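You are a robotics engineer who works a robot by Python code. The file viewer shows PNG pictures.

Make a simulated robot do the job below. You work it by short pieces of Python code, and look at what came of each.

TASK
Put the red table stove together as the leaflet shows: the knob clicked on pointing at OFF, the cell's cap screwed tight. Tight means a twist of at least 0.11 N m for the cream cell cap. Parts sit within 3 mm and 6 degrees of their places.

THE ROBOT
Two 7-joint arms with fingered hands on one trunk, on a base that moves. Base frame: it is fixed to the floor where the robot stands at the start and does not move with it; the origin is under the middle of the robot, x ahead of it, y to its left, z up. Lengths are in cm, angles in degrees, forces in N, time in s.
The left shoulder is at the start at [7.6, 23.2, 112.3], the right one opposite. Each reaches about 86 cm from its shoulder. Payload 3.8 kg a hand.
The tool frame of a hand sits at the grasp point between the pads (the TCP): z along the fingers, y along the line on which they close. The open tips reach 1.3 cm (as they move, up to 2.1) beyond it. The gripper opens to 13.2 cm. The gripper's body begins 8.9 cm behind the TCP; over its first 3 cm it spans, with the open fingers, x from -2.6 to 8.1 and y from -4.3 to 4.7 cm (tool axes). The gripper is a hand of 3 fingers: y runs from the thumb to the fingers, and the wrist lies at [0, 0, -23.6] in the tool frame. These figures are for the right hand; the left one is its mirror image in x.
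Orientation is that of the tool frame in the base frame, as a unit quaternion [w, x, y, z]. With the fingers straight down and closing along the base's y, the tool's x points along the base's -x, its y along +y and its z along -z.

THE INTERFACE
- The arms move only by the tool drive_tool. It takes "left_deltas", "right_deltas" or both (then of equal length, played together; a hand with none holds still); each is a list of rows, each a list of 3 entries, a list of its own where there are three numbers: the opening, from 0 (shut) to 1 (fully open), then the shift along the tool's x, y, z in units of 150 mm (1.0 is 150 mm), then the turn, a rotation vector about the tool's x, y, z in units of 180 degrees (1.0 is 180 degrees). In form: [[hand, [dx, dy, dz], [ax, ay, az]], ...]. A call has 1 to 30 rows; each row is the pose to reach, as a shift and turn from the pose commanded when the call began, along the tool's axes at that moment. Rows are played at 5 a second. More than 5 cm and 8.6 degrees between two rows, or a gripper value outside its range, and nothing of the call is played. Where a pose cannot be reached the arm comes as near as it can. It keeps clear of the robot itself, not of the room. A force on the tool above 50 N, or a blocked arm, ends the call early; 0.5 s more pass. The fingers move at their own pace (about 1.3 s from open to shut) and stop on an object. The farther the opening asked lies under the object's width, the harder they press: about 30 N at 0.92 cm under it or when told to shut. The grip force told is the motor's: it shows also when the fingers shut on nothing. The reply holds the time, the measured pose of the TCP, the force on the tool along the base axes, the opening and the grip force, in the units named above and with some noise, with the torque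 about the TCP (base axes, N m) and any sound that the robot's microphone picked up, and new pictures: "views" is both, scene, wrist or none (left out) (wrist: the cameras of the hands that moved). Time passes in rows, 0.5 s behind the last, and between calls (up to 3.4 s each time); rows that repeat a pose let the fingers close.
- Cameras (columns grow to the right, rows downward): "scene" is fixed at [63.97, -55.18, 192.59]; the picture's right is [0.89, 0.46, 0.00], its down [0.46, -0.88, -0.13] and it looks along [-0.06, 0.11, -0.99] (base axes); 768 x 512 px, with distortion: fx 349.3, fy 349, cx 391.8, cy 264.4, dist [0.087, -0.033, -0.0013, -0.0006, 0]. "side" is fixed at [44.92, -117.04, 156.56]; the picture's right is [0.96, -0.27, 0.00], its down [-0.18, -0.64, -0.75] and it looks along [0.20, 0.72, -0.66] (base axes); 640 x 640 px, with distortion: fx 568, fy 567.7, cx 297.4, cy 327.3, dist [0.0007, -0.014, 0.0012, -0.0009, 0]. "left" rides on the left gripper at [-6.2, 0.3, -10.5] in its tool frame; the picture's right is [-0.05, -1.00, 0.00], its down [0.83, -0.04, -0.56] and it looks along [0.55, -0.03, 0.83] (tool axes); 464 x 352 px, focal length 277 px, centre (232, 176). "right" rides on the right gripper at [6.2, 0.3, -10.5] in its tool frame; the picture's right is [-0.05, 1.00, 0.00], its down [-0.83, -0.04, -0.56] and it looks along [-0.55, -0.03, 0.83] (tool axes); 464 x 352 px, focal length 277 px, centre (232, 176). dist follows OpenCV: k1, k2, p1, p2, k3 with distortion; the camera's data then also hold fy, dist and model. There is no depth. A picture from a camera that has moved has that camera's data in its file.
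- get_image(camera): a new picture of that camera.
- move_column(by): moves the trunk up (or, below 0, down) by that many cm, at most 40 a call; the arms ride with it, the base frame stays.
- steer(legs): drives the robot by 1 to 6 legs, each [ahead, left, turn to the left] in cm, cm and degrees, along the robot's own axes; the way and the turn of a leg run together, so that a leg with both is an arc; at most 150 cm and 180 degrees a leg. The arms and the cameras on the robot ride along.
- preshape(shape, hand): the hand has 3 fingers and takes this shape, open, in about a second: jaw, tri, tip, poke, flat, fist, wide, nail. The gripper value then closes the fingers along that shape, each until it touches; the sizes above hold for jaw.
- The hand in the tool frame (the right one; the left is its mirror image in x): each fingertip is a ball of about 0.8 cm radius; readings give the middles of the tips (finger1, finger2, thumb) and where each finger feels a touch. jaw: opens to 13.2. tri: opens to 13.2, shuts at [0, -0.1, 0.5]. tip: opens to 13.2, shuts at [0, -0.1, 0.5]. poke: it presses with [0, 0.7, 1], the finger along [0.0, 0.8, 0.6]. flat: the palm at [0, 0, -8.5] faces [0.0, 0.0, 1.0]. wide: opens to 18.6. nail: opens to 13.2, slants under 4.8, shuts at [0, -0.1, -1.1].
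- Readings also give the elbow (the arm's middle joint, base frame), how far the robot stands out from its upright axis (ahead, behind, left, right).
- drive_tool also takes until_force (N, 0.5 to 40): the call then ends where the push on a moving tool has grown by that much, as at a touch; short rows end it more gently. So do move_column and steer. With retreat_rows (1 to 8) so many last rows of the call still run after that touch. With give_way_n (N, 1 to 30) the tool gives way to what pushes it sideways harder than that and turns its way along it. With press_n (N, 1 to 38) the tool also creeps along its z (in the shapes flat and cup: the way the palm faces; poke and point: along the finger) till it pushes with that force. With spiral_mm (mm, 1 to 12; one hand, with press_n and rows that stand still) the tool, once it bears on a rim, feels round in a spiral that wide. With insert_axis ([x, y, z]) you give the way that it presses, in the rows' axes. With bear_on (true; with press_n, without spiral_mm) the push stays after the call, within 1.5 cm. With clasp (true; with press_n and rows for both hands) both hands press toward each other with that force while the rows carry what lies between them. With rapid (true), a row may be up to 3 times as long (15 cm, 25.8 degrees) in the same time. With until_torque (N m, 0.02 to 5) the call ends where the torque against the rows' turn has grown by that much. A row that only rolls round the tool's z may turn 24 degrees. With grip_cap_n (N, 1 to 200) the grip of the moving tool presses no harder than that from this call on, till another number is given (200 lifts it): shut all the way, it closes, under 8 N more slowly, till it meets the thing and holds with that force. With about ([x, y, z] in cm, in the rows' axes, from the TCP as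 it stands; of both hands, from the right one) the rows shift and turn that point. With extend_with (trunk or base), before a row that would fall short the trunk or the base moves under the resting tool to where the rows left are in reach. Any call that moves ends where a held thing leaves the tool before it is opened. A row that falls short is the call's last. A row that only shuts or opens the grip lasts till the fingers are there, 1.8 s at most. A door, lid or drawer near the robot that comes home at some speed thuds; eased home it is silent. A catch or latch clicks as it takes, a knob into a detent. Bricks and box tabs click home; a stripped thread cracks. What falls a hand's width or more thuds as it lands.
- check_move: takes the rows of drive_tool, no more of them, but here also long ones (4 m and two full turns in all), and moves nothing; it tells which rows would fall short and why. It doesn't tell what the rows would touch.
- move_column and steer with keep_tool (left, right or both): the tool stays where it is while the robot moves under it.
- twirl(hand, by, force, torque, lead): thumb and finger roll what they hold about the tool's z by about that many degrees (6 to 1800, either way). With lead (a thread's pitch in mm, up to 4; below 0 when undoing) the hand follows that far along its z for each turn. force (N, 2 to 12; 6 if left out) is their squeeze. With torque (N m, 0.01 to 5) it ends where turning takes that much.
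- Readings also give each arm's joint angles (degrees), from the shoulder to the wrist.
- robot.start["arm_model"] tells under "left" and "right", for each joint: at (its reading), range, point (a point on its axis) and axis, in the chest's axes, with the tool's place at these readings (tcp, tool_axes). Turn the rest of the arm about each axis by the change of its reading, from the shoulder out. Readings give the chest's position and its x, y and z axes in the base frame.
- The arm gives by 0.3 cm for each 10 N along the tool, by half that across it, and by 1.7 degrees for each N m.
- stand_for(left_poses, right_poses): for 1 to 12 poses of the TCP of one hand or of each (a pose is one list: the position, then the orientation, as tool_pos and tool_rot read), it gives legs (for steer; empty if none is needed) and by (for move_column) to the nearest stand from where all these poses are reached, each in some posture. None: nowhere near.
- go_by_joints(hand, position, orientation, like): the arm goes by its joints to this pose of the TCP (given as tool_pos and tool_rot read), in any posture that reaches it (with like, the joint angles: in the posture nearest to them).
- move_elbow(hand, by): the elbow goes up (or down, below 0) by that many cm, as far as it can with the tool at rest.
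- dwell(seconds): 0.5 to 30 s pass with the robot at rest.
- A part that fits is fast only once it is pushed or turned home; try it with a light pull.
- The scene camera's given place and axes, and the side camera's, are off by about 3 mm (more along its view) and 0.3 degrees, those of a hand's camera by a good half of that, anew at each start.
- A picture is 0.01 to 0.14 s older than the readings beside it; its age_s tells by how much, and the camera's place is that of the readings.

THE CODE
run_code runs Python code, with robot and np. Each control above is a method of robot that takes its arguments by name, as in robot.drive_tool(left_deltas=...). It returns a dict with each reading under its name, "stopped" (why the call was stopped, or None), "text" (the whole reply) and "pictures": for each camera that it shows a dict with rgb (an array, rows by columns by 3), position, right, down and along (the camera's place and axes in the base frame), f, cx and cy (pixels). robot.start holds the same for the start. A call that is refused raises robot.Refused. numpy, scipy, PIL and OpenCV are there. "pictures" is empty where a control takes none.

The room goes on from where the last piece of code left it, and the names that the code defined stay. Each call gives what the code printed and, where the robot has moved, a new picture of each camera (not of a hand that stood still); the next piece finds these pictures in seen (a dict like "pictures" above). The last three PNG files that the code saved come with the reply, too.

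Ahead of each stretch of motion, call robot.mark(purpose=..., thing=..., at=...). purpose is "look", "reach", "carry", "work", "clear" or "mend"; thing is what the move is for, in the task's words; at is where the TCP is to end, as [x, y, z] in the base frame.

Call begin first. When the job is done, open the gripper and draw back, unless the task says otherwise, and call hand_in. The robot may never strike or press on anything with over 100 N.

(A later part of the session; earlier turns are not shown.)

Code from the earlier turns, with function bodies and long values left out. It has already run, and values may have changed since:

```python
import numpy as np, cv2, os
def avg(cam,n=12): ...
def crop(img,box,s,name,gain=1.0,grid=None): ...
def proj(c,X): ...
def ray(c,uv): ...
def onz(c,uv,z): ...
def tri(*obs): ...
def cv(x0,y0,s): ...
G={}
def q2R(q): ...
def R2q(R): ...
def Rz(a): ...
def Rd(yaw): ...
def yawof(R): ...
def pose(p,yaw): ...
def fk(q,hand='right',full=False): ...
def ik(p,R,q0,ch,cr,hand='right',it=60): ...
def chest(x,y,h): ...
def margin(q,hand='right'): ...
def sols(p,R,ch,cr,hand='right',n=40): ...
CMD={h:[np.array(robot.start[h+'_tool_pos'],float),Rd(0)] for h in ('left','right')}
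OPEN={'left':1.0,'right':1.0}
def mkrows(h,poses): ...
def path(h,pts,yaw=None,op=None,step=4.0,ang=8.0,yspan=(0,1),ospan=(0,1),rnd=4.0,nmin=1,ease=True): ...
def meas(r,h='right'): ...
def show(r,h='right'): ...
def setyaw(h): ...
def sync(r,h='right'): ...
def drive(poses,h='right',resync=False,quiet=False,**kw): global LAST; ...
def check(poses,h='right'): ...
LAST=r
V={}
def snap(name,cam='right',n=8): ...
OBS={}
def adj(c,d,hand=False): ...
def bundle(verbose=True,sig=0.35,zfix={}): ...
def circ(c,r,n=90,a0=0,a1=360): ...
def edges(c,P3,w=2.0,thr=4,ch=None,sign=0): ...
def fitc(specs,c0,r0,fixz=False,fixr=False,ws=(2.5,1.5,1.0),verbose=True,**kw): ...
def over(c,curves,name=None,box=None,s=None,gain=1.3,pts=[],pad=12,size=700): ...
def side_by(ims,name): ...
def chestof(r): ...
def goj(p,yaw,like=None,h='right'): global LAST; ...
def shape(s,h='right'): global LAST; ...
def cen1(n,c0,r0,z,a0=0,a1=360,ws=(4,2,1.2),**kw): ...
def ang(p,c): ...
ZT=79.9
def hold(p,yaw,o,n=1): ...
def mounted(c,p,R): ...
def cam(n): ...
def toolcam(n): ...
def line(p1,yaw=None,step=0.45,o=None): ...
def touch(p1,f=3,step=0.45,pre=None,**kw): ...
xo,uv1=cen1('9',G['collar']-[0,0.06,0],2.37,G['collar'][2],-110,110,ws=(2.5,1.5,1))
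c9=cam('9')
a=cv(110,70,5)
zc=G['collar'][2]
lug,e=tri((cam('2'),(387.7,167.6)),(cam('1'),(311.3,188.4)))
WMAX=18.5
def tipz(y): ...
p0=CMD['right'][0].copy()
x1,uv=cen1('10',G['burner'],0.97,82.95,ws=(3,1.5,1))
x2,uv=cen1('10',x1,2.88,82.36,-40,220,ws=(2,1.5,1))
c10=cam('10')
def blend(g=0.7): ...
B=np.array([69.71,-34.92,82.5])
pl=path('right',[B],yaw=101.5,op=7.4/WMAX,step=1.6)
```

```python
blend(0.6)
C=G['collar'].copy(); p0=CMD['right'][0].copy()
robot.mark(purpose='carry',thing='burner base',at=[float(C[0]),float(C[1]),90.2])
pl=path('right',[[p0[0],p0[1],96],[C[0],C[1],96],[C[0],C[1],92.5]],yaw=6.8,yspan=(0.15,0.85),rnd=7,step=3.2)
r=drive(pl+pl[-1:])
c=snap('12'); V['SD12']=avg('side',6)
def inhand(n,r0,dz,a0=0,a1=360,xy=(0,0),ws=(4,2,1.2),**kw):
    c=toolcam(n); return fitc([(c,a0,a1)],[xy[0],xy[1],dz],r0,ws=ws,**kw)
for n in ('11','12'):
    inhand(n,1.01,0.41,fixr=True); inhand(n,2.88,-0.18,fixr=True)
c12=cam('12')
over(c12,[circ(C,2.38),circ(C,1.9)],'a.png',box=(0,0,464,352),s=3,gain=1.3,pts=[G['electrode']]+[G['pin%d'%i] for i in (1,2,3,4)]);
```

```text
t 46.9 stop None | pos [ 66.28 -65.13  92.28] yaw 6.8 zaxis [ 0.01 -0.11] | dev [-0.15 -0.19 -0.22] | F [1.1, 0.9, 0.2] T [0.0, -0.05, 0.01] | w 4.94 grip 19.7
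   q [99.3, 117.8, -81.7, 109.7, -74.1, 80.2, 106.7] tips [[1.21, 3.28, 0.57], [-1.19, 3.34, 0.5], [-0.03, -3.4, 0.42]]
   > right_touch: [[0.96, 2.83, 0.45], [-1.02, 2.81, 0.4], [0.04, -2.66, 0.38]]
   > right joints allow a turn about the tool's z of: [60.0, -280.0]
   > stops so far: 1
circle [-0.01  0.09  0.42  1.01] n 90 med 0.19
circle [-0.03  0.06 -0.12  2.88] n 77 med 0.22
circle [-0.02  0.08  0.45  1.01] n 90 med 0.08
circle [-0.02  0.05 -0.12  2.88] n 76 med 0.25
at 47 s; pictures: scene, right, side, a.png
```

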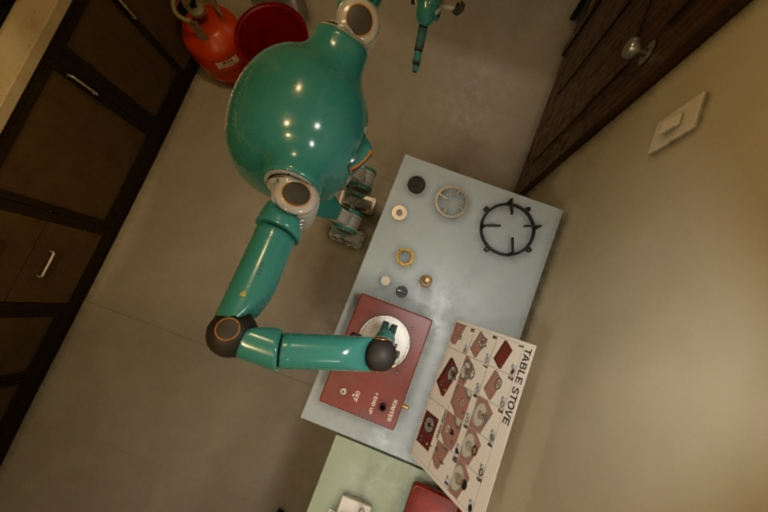

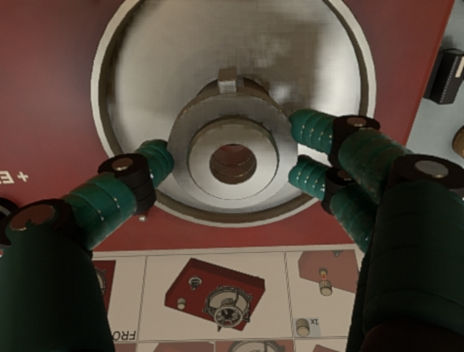

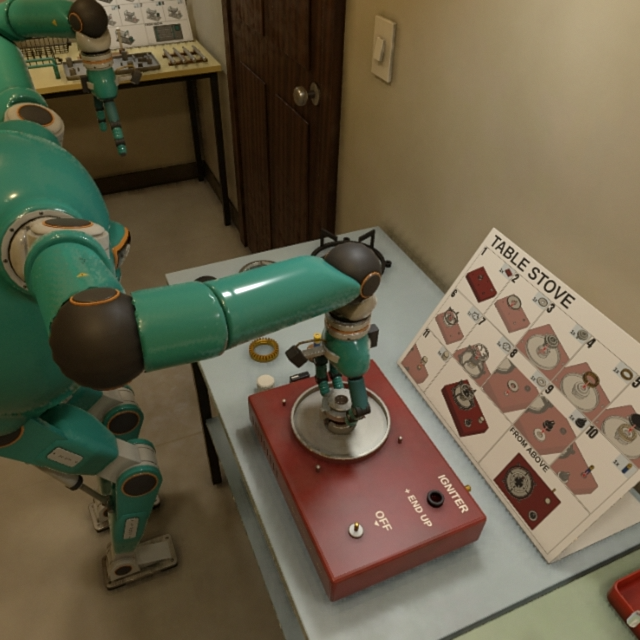

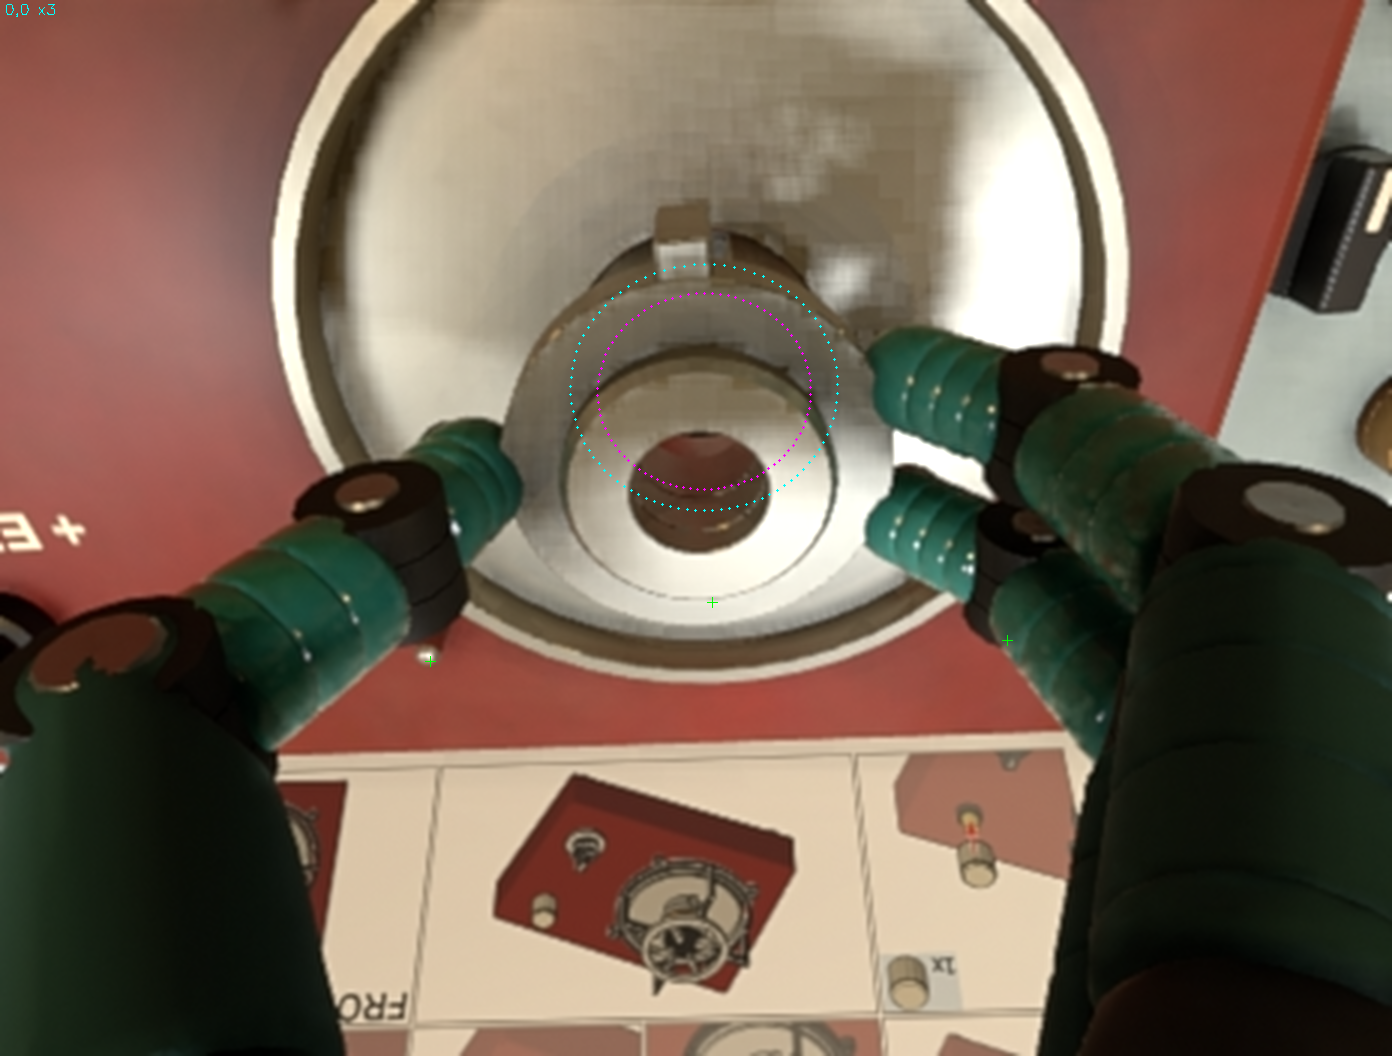

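```python
ZS=87.25
t12=fitc([(c12,-25,25),(c12,95,135),(c12,225,280)],[C[0],C[1],88.65],7.51,fixr=True,ws=(4,2,1))
t12b=fitc([(c12,-25,25),(c12,95,135),(c12,225,280)],[C[0],C[1],88.65],7.51,fixz=True,ws=(4,2,1))
c9=cam('9'); t9=fitc([(c9,-70,70),(c9,105,135),(c9,230,260)],[C[0],C[1],88.65],7.51,fixr=True,ws=(4,2,1))
sd12=cam('SD12'); ts=fitc([(sd12,-10,50),(sd12,140,200)],[C[0],C[1],88.65],7.51,fixz=True,ws=(2,1,1))
cb_=fitc([(c12,135,170),(c12,205,235)],[C[0],C[1],87.5],2.4,fixz=True,fixr=True,ws=(3,2,1))
print(onz(c12,(426/3,656/3),G['pin3'][2])-G['pin3'])
h=fitc([(c12,0,360)],[66.3,-65.1,92.7],1.01,fixr=True)
print(ang(onz(c12,(682/3,250/3),h[2]-0.74),h))
over(c12,[circ(t12[:3],7.51),circ(cb_[:3],2.4),circ(h[:3],1.01),circ([h[0],h[1],h[2]-3.05],1.75)],'a.png',box=(150,40,320,220),s=6,gain=1.5);
crop(V['SD12']['f32'],(300,370,380,450),12,'b.png',1.3);
```

```text
circle [ 66.35 -65.01  88.69   7.51] n 34 med 0.13
circle [ 66.37 -65.01  88.65   7.53] n 34 med 0.13
circle [ 66.43 -64.9   88.8    7.51] n 49 med 0.12
circle [ 66.22 -64.85  88.65   7.38] n 27 med 0.09
circle [ 66.27 -65.03  87.5    2.4 ] n 16 med 0.13
[-0.18 -0.07  0.  ]
circle [ 66.25 -65.05  92.72   1.01] n 90 med 0.12
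(-172.29439176264572, 3.224814435851922)
at 47 s; pictures: a.png, b.png
```

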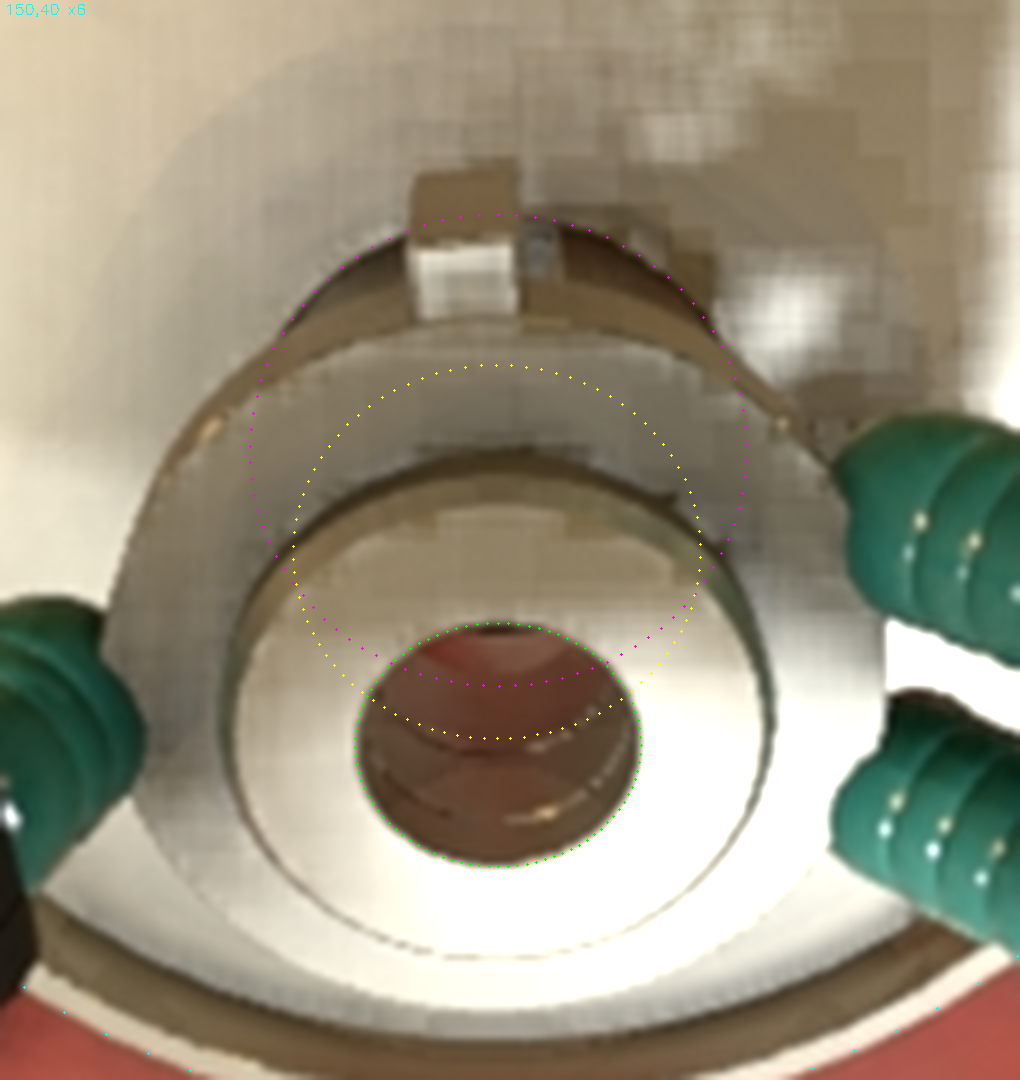

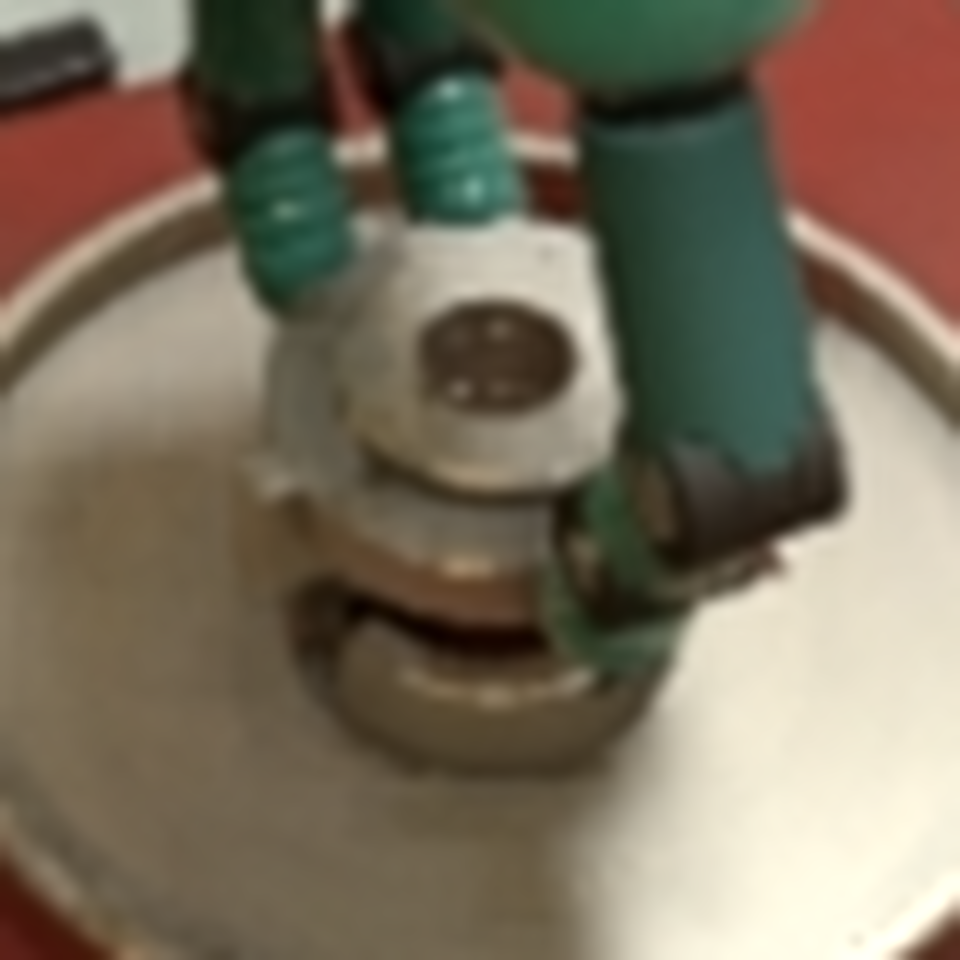

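```python
b=CMD['right'][0]+[0.03,0.0,0]
r=touch([b[0],b[1],b[2]-2.8],5,step=0.35,pre=hold(b-[0,0,0.3],6.2,OPEN['right']))
c=snap('13'); c13=cam('13')
h=fitc([(c13,0,360)],meas(r)[0]+[0,0,0.43],1.01,fixr=True)
over(c13,[circ(h[:3],1.01)],'a.png',box=(100,40,370,290),s=5,gain=1.4,pts=[G['electrode']]+[G['pin%d'%i] for i in (1,2,3,4)]);
```

```text
t 49.3 stop stopped in row 9 (right hand): the force on the tool changed by as much as was asked; the commanded pose now lies on the row's line, as far along as the tool got | pos [ 66.47 -64.94  90.32] yaw 6.0 zaxis [ 0.12 -0.11] | dev [ 0.01 -0.    0.62] | F [-0.6, 1.3, 0.4] T [0.04, -0.01, 0.05] | w 4.94 grip 21.0
   q [97.0, 116.9, -83.0, 110.1, -75.0, 76.5, 107.8] tips [[1.22, 3.26, 0.49], [-1.22, 3.21, 0.45], [-0.07, -3.37, 0.4]]
   > right_touch: [[0.87, 2.7, 0.49], [-0.98, 2.74, 0.48], [0.02, -2.83, 0.34]]
   > right joints allow a turn about the tool's z of: [60.0, -280.0]
   > stops so far: 1
   > stopped in row 9 (right hand): the force on the tool changed by as much as was asked; the commanded pose now lies on the row's line, as far along as the tool got
circle [ 66.49 -64.96  90.72   1.01] n 90 med 0.12
at 49 s; pictures: scene, right, side, a.png
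```

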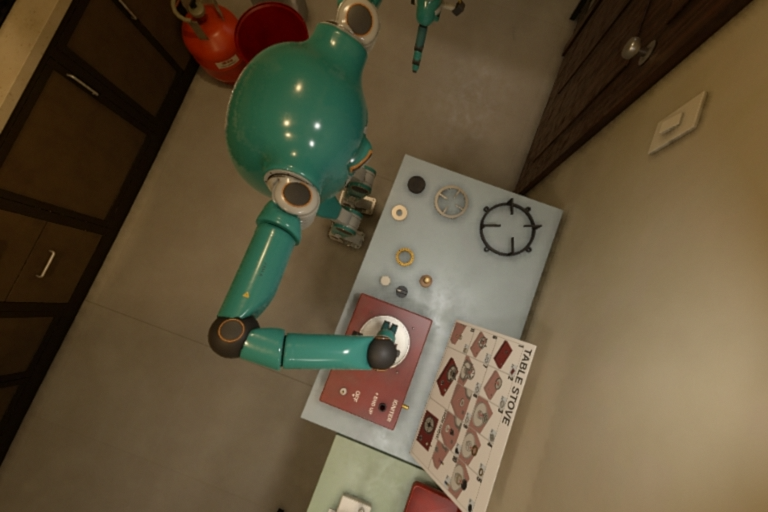

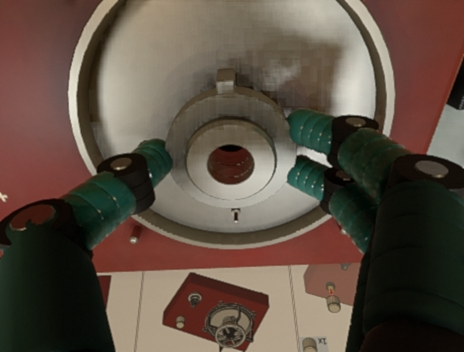

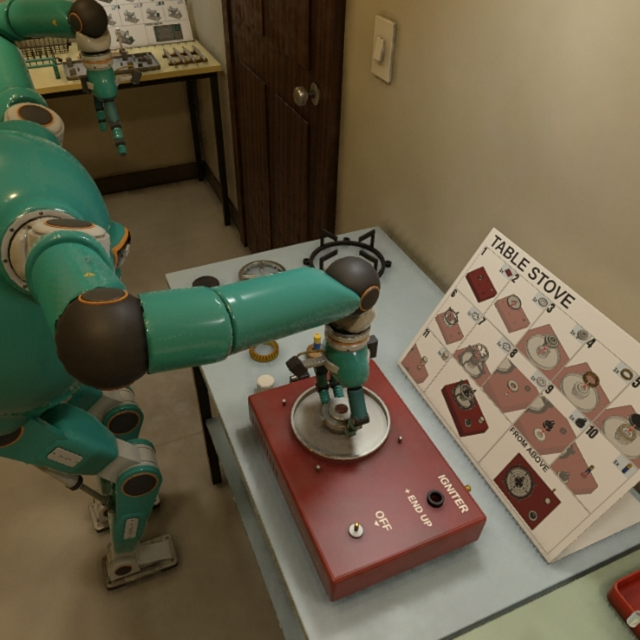

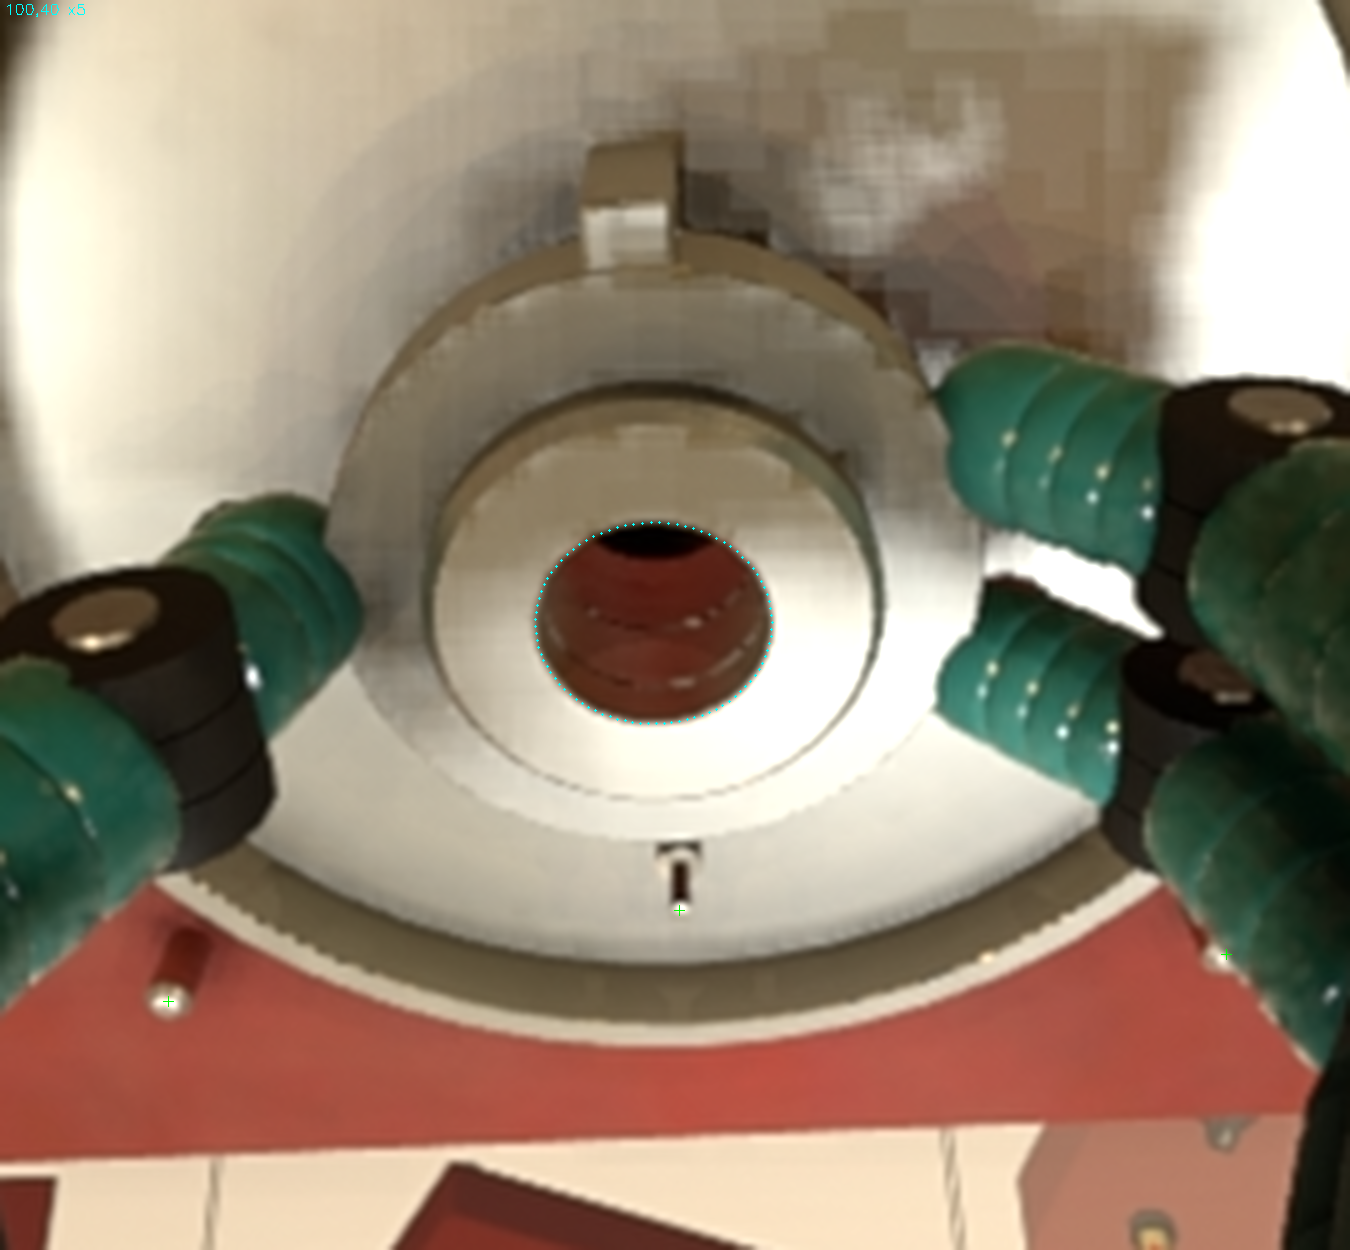

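```python
bundle(False,zfix={'trayhole':(80.15,0.1)})
c1,c2,c10,sc,sd=[cam(n) for n in ('1','2','10','SC','SD')]
K=fitc([(c10,180,330),(c1,120,240),(sd,210,310)],[60.2,-38.65,81.2],2.0,ws=(3,1.5,1))
Kb=fitc([(c10,-60,60),(c1,130,230),(sd,210,310)],[K[0],K[1],ZT],2.9,fixz=True,ws=(3,1.5,1))
side_by([over(c,[circ(K[:3],K[3]),circ(Kb[:3],Kb[3]),circ(K[:3],Kb[3])],gain=1.4,size=520,pad=8) for c in (c10,c1,sd)],'a.png')
p0=CMD['right'][0].copy()
robot.mark(purpose='clear',thing='burner base',at=[float(p0[0]),float(p0[1]),95])
r=drive(hold(p0,6.2,7.6/WMAX,1),quiet=True)
robot.mark(purpose='reach',thing='brass flame ring',at=[float(K[0]),float(K[1]),81.4])
pl=path('right',[[p0[0],p0[1],95.5],[K[0],K[1],95],[K[0],K[1],85]],yaw=50,op=8.2/WMAX,yspan=(0.2,0.8),rnd=7,step=3.5)
r=drive(pl)
c=snap('14')
```

```text
{'SC': array([-0.06,  0.07, -0.06, -0.21,  0.04,  0.04]), 'SD': array([ 0.02, -0.07,  0.18, -0.12, -0.02,  0.02]), 'H': array([ 0.06, -0.03, -0.01, -0.17,  0.03,  0.16])} {'0': array([ 0.  ,  0.03, -0.01, -0.03,  0.  ,  0.01]), '1': array([-0.04, -0.03, -0.14,  0.01, -0.01, -0.04]), '10': array([-0.01,  0.02, -0.16, -0.06, -0.06,  0.03]), '2': array([0.05, 0.01, 0.07, 0.02, 0.05, 0.07]), '3': array([ 0.04, -0.05,  0.06,  0.03,  0.01,  0.  ]), '4': array([-0.1 ,  0.02, -0.02, -0.01, -0.03,  0.02]), '8': array([ 0.04,  0.01,  0.1 , -0.02,  0.03, -0.01]), '9': array([ 0.04, -0.02,  0.05,  0.01,  0.02, -0.03])}
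circle [ 60.28 -38.68  80.95   2.1 ] n 65 med 0.14
circle [ 60.19 -38.77  79.9    2.85] n 76 med 0.24
t 53.5 stop None | pos [ 60.27 -38.63  84.86] yaw 49.8 zaxis [-0.1  -0.05] | dev [-0.01  0.05 -0.14] | F [0.0, -0.1, -0.7] T [0.01, 0.01, 0.04] | w 8.02 grip 0.1
   q [97.3, 84.8, -75.8, 136.1, -90.1, 78.8, 123.9] tips [[1.17, 4.79, 0.54], [-1.16, 4.85, 0.52], [-0.08, -5.04, 0.37]]
   > right joints allow a turn about the tool's z of: [40.0, -290.0]
   > stops so far: 1
at 53 s; pictures: scene, right, side, a.png
```

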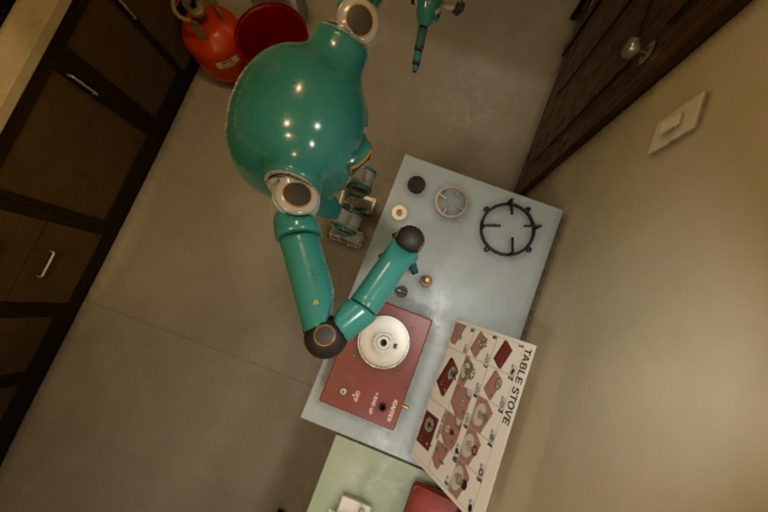

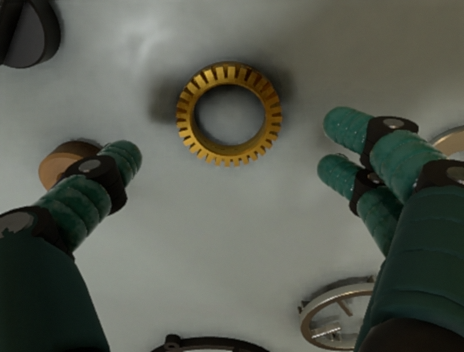

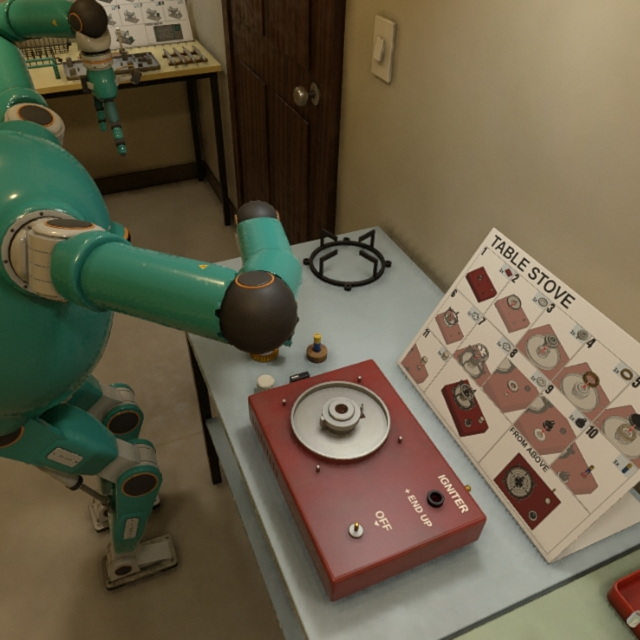

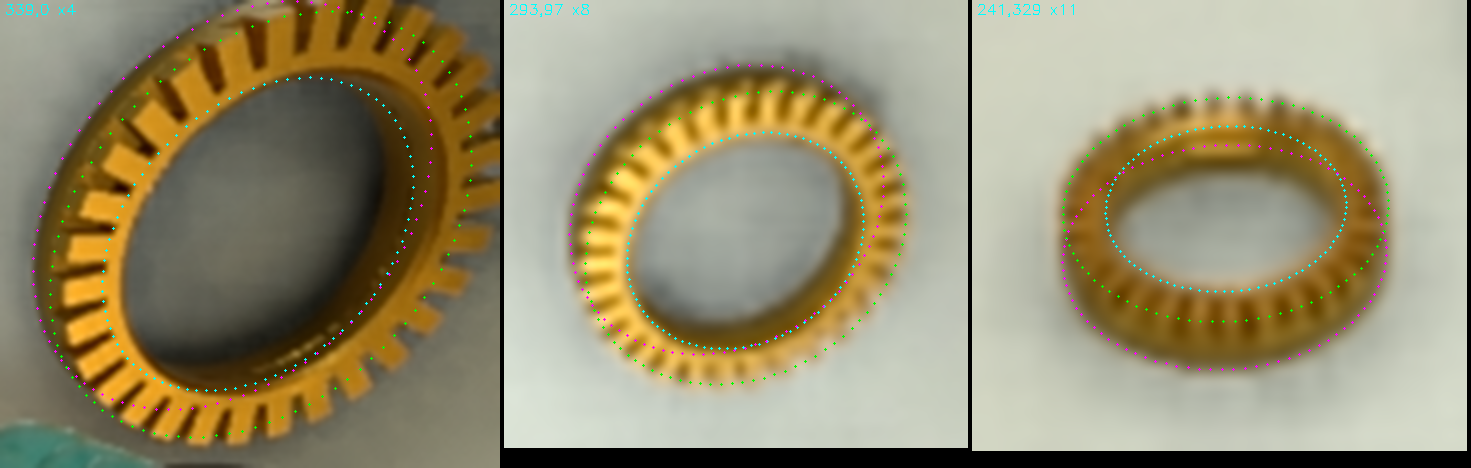

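```python
c14=cam('14')
K=fitc([(c14,0,360)],[60.2,-38.75,81.35],2.1,fixz=True,ws=(3,1.5,1))
K2=fitc([(c14,0,360),(c10,90,230)],K[:3],K[3],ws=(2,1.5,1))
Kb=fitc([(c14,185,275)],[K[0],K[1],ZT],2.88,fixz=True,fixr=True,ws=(2,1.5,1))
side_by([over(c,[circ(K2[:3],K2[3]),circ([K2[0],K2[1],ZT],2.88),circ(K2[:3],2.88),circ([K2[0],K2[1],ZT],2.05)],gain=1.5,size=750,pad=8) for c in (c14,c10)],'a.png')
V['SD14']=avg('side',8); V['SC14']=avg('scene',8)
bt=[66.47,-64.95,90.7]
side_by([over(cam(n),[circ(bt,1.01),circ(np.array(bt)-[0,0,0.58],2.88)],gain=1.2,size=700,pad=14) for n in ('SD14','SC14')],'b.png')
```

```text
circle [ 60.17 -38.9   81.35   2.07] n 76 med 0.22
circle [ 60.16 -38.91  81.37   2.07] n 95 med 0.26
circle [ 60.17 -38.89  79.9    2.88] n 22 med 0.09
at 53 s; pictures: a.png, b.png
```

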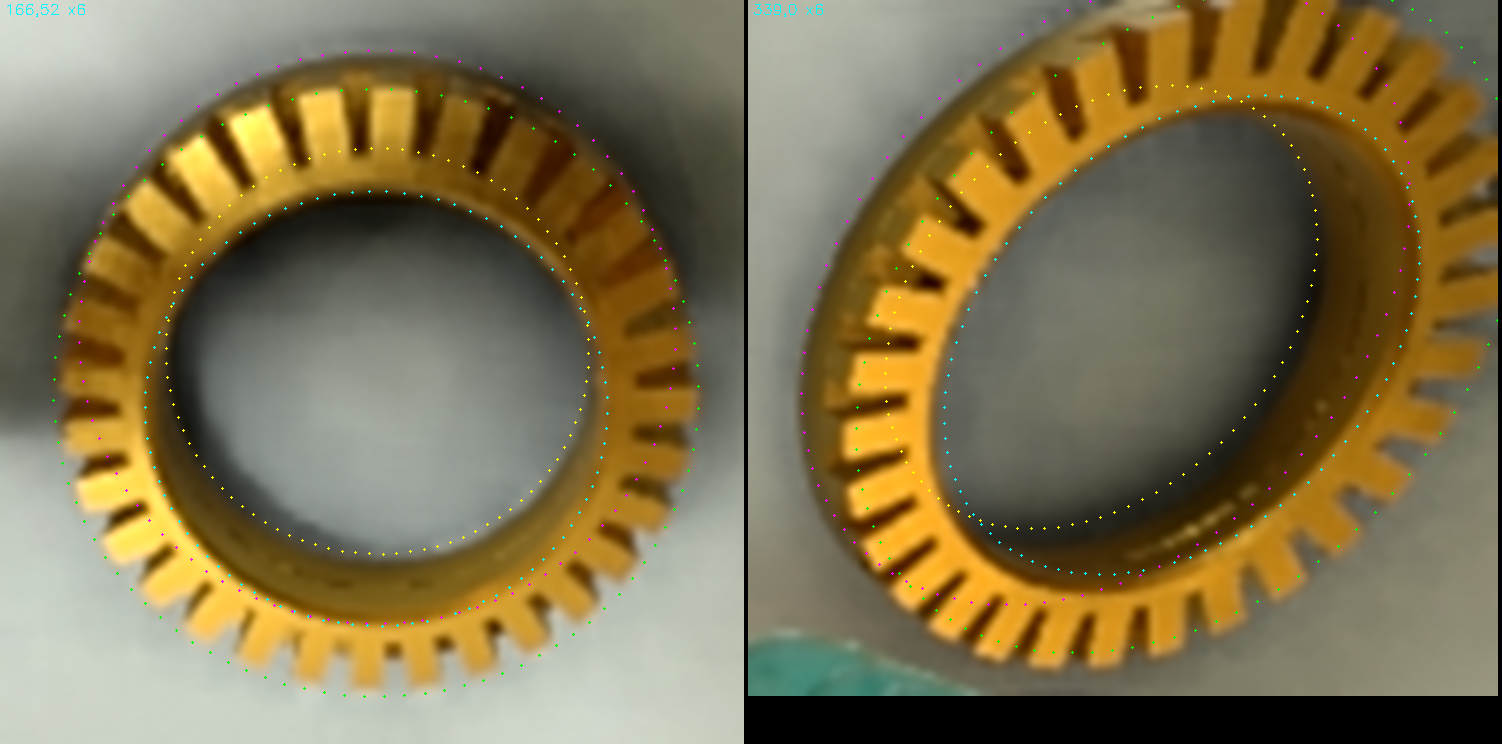

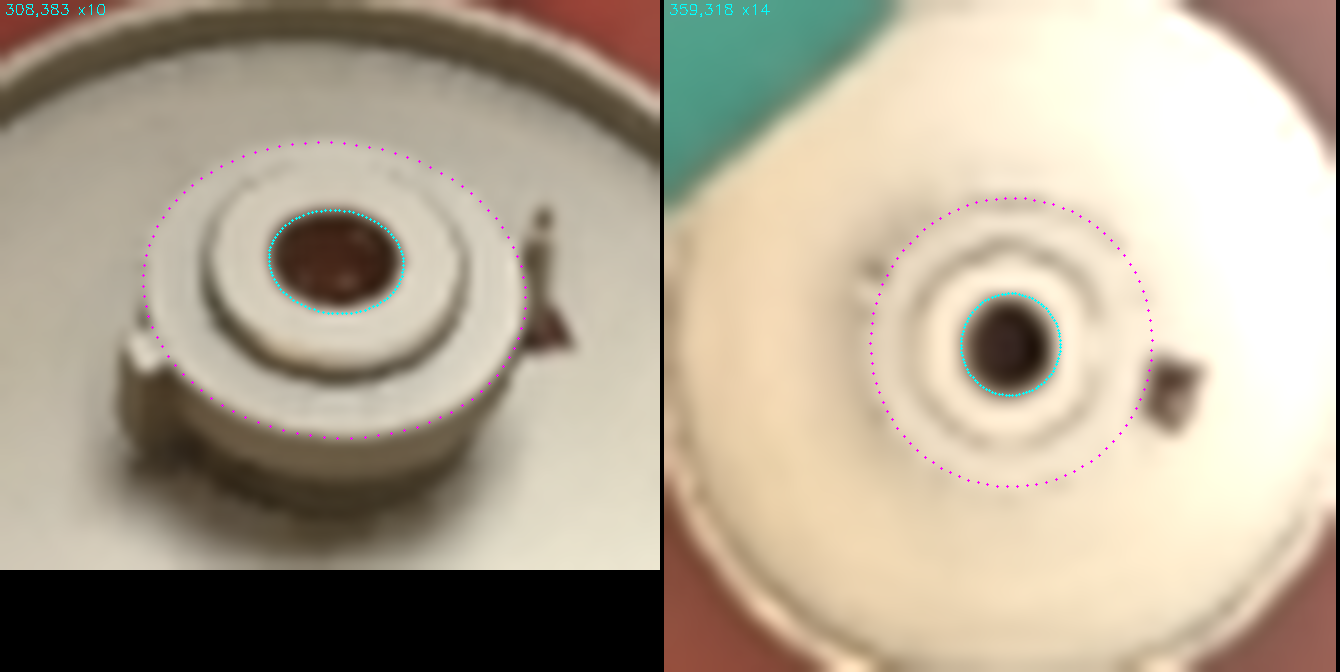

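```python
B=np.array([60.18,-38.86,81.45])
pl=path('right',[B],yaw=50,op=7.3/WMAX,step=1.4)
r=drive(pl+hold(B,50,4.0/WMAX,3),grip_cap_n=20)
c=snap('15'); k15=inhand('15',2.07,-0.05,fixr=True)
if r['right_finger_force']>10 and r['right_width']>4.3:
    C=np.array([66.45,-64.95,0]); p0=CMD['right'][0].copy()
    robot.mark(purpose='carry',thing='brass flame ring',at=[66.45,-64.95,91.6])
    pl=path('right',[[p0[0],p0[1],96],[C[0],C[1],96],[C[0],C[1],93.0]],yaw=6.5,yspan=(0.15,0.85),rnd=7,step=3.2)
    r=drive(pl+pl[-1:])
    c=snap('16'); k16=inhand('16',2.07,-0.05,fixr=True); c16=cam('16')
    over(c16,[circ([66.45,-64.95,90.72],1.01)],'a.png',box=(100,40,370,290),s=5,gain=1.4,pts=[G['electrode']]+[G['pin%d'%i] for i in (1,2,3,4)]);
```

```text
t 55.8 stop None | pos [ 60.17 -38.75  81.46] yaw 49.8 zaxis [-0.15  0.06] | dev [-0.01  0.11  0.01] | F [-0.5, 0.1, 0.9] T [0.01, 0.07, -0.01] | w 5.08 grip 19.9
   q [92.3, 82.5, -78.8, 135.1, -96.9, 75.3, 124.7] tips [[1.14, 3.38, 0.52], [-1.19, 3.42, 0.52], [0.0, -3.34, 0.33]]
   > right_touch: [[0.85, 2.85, 0.49], [-1.01, 2.9, 0.55], [0.15, -2.67, 0.23]]
   > right joints allow a turn about the tool's z of: [40.0, -290.0]
   > stops so far: 1
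circle [-0.09  0.16  0.11  2.07] n 76 med 0.18
t 59.2 stop None | pos [ 66.32 -65.01  93.12] yaw 6.5 zaxis [-0.23 -0.01] | dev [-0.13 -0.06  0.12] | F [-0.5, -0.2, -1.2] T [-0.04, 0.02, -0.02] | w 5.07 grip 19.7
   q [99.5, 117.8, -80.9, 109.3, -73.7, 81.4, 106.8] tips [[1.2, 3.32, 0.5], [-1.19, 3.42, 0.52], [0.0, -3.34, 0.33]]
   > right_touch: [[0.93, 2.9, 0.51], [-0.95, 2.78, 0.56], [0.07, -2.65, 0.23]]
   > right joints allow a turn about the tool's z of: [60.0, -280.0]
   > stops so far: 1
circle [-0.13  0.13  0.13  2.07] n 84 med 0.16
at 59 s; pictures: scene, right, side, a.png
```

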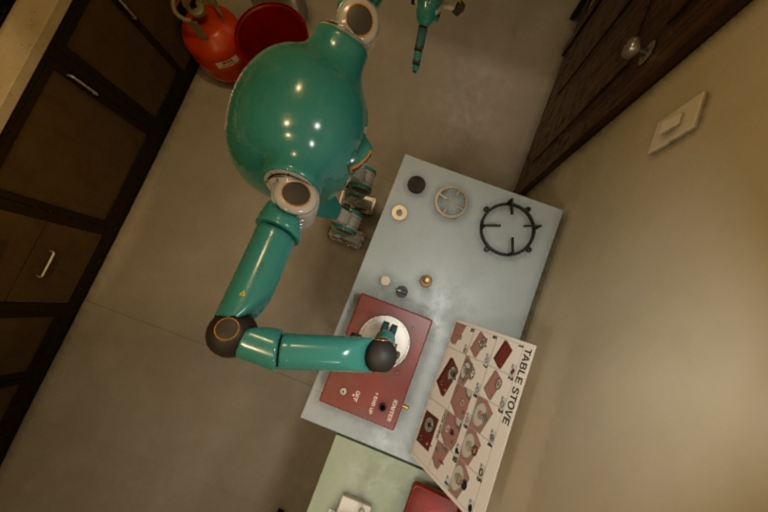

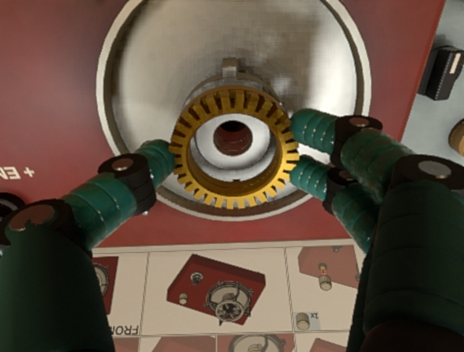

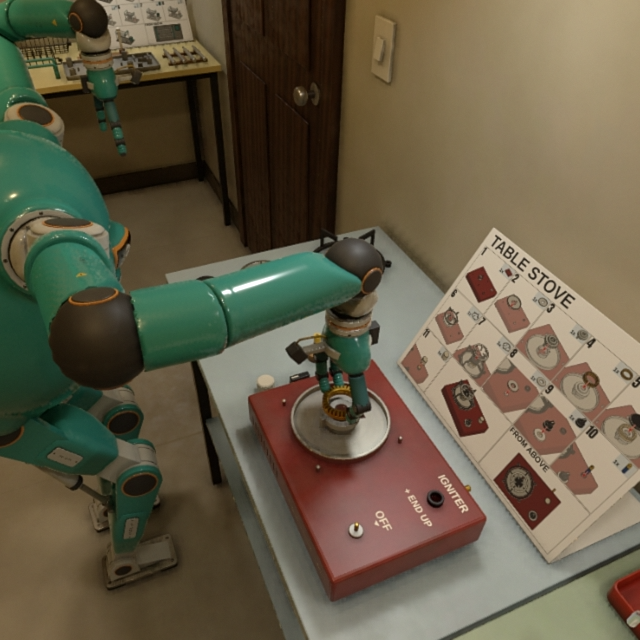

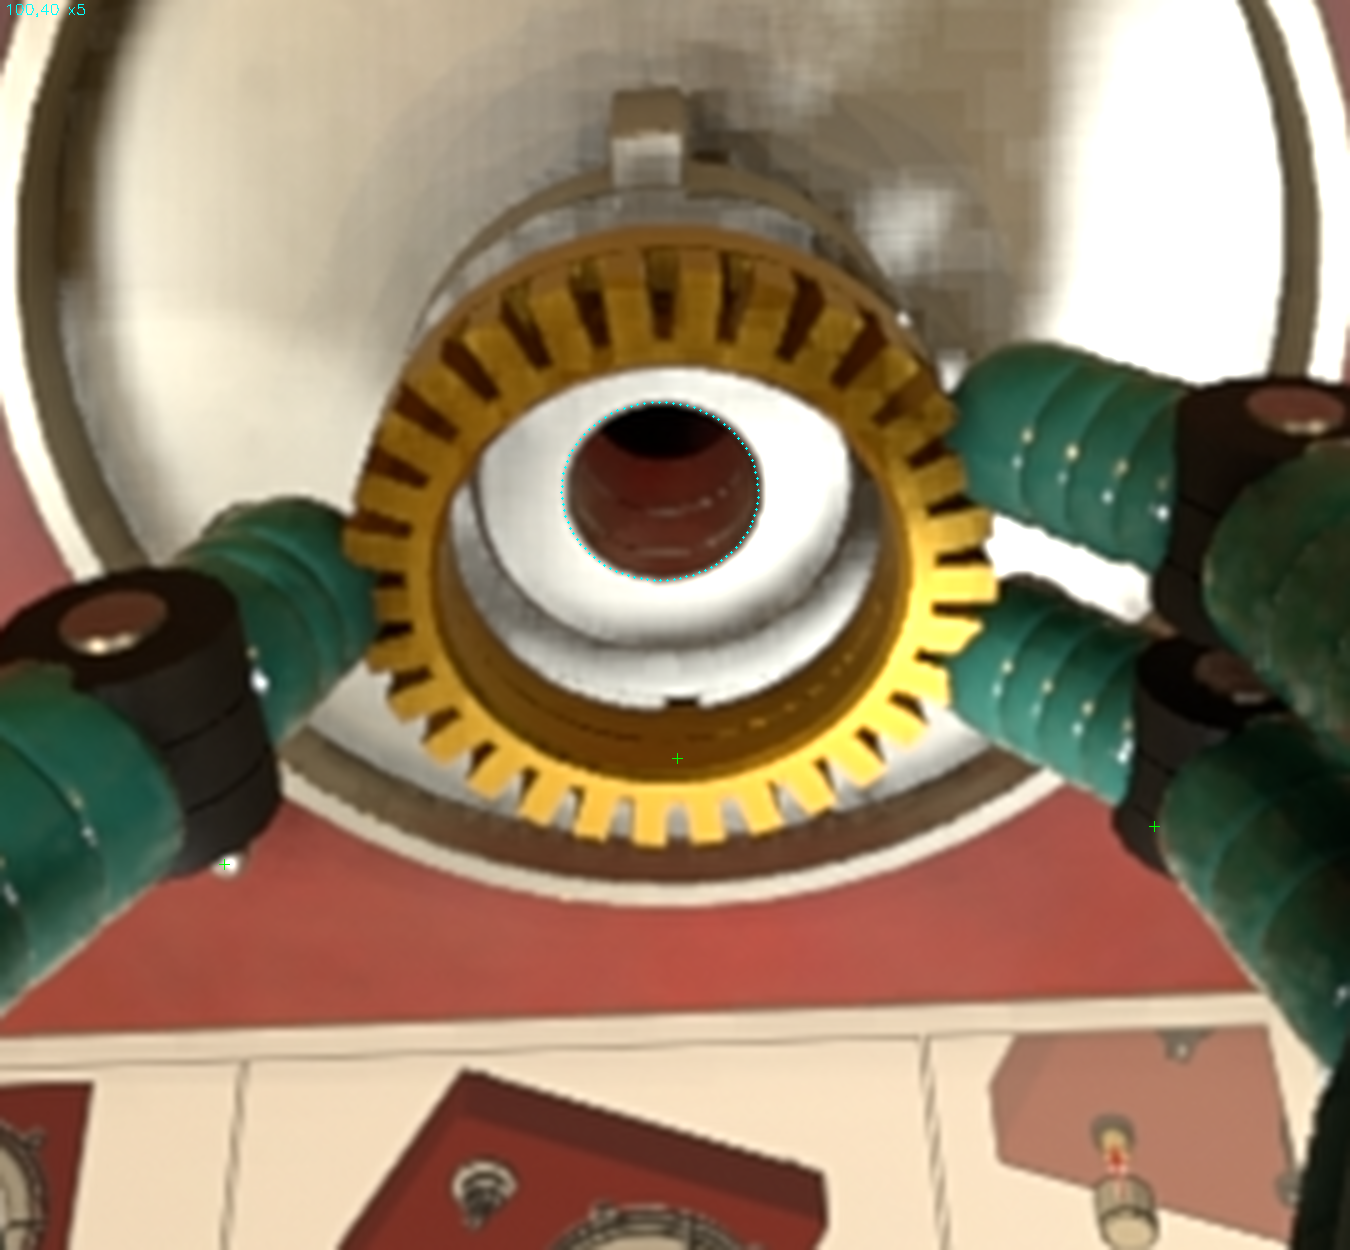

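```python
p,R=meas(LAST)
bh=fitc([(c16,0,360)],[66.45,-64.95,90.72],1.01,fixz=True)
k=fitc([(c16,0,360)],p+[0,0.12,-0.02],2.1,fixz=True)
d=bh[:2]-k[:2]; print(d)
b=CMD['right'][0]+[d[0]-0.05,d[1]-0.02,0]
r=touch([b[0],b[1],b[2]-2.2],4,step=0.35,pre=hold(b-[0,0,0.3],6.5,OPEN['right']))
c=snap('17'); c17=cam('17')
bh=fitc([(c17,0,360)],[66.45,-64.95,90.72],1.01,fixz=True); k=fitc([(c17,0,360)],meas(r)[0]+[0,0.12,-0.02],2.1,fixz=True)
over(c17,[circ(bh[:3],1.01),circ(k[:3],k[3])],'a.png',box=(100,40,370,290),s=5,gain=1.4,pts=[G['electrode']]+[G['pin%d'%i] for i in (1,2,3,4)]);
```

```text
circle [ 66.45 -64.9   90.72   1.01] n 90 med 0.12
circle [ 66.27 -64.89  93.1    2.1 ] n 79 med 0.11
[ 0.18 -0.01]
t 61.0 stop stopped in row 6 (right hand): the force on the tool changed by as much as was asked; the commanded pose now lies on the row's line, as far along as the tool got | pos [ 66.4  -64.97  91.68] yaw 6.5 zaxis [-0.12  0.11] | dev [-0.18  0.01  0.88] | F [-1.0, 0.1, 0.4] T [0.05, -0.01, 0.05] | w 5.04 grip 19.5
   q [98.0, 117.2, -81.7, 109.5, -74.3, 78.9, 107.0] tips [[1.2, 3.32, 0.5], [-1.19, 3.31, 0.53], [-0.02, -3.37, 0.37]]
   > right_touch: [[0.97, 2.79, 0.53], [-1.02, 2.87, 0.49], [0.05, -2.81, 0.42]]
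   > right joints allow a turn about the tool's z of: [60.0, -280.0]
   > stops so far: 1
   > stopped in row 6 (right hand): the force on the tool changed by as much as was asked; the commanded pose now lies on the row's line, as far along as the tool got
circle [ 66.4  -64.88  90.72   1.01] n 90 med 0.12
circle [ 66.35 -64.89  91.66   2.09] n 76 med 0.14
at 61 s; pictures: scene, right, side, a.png
```

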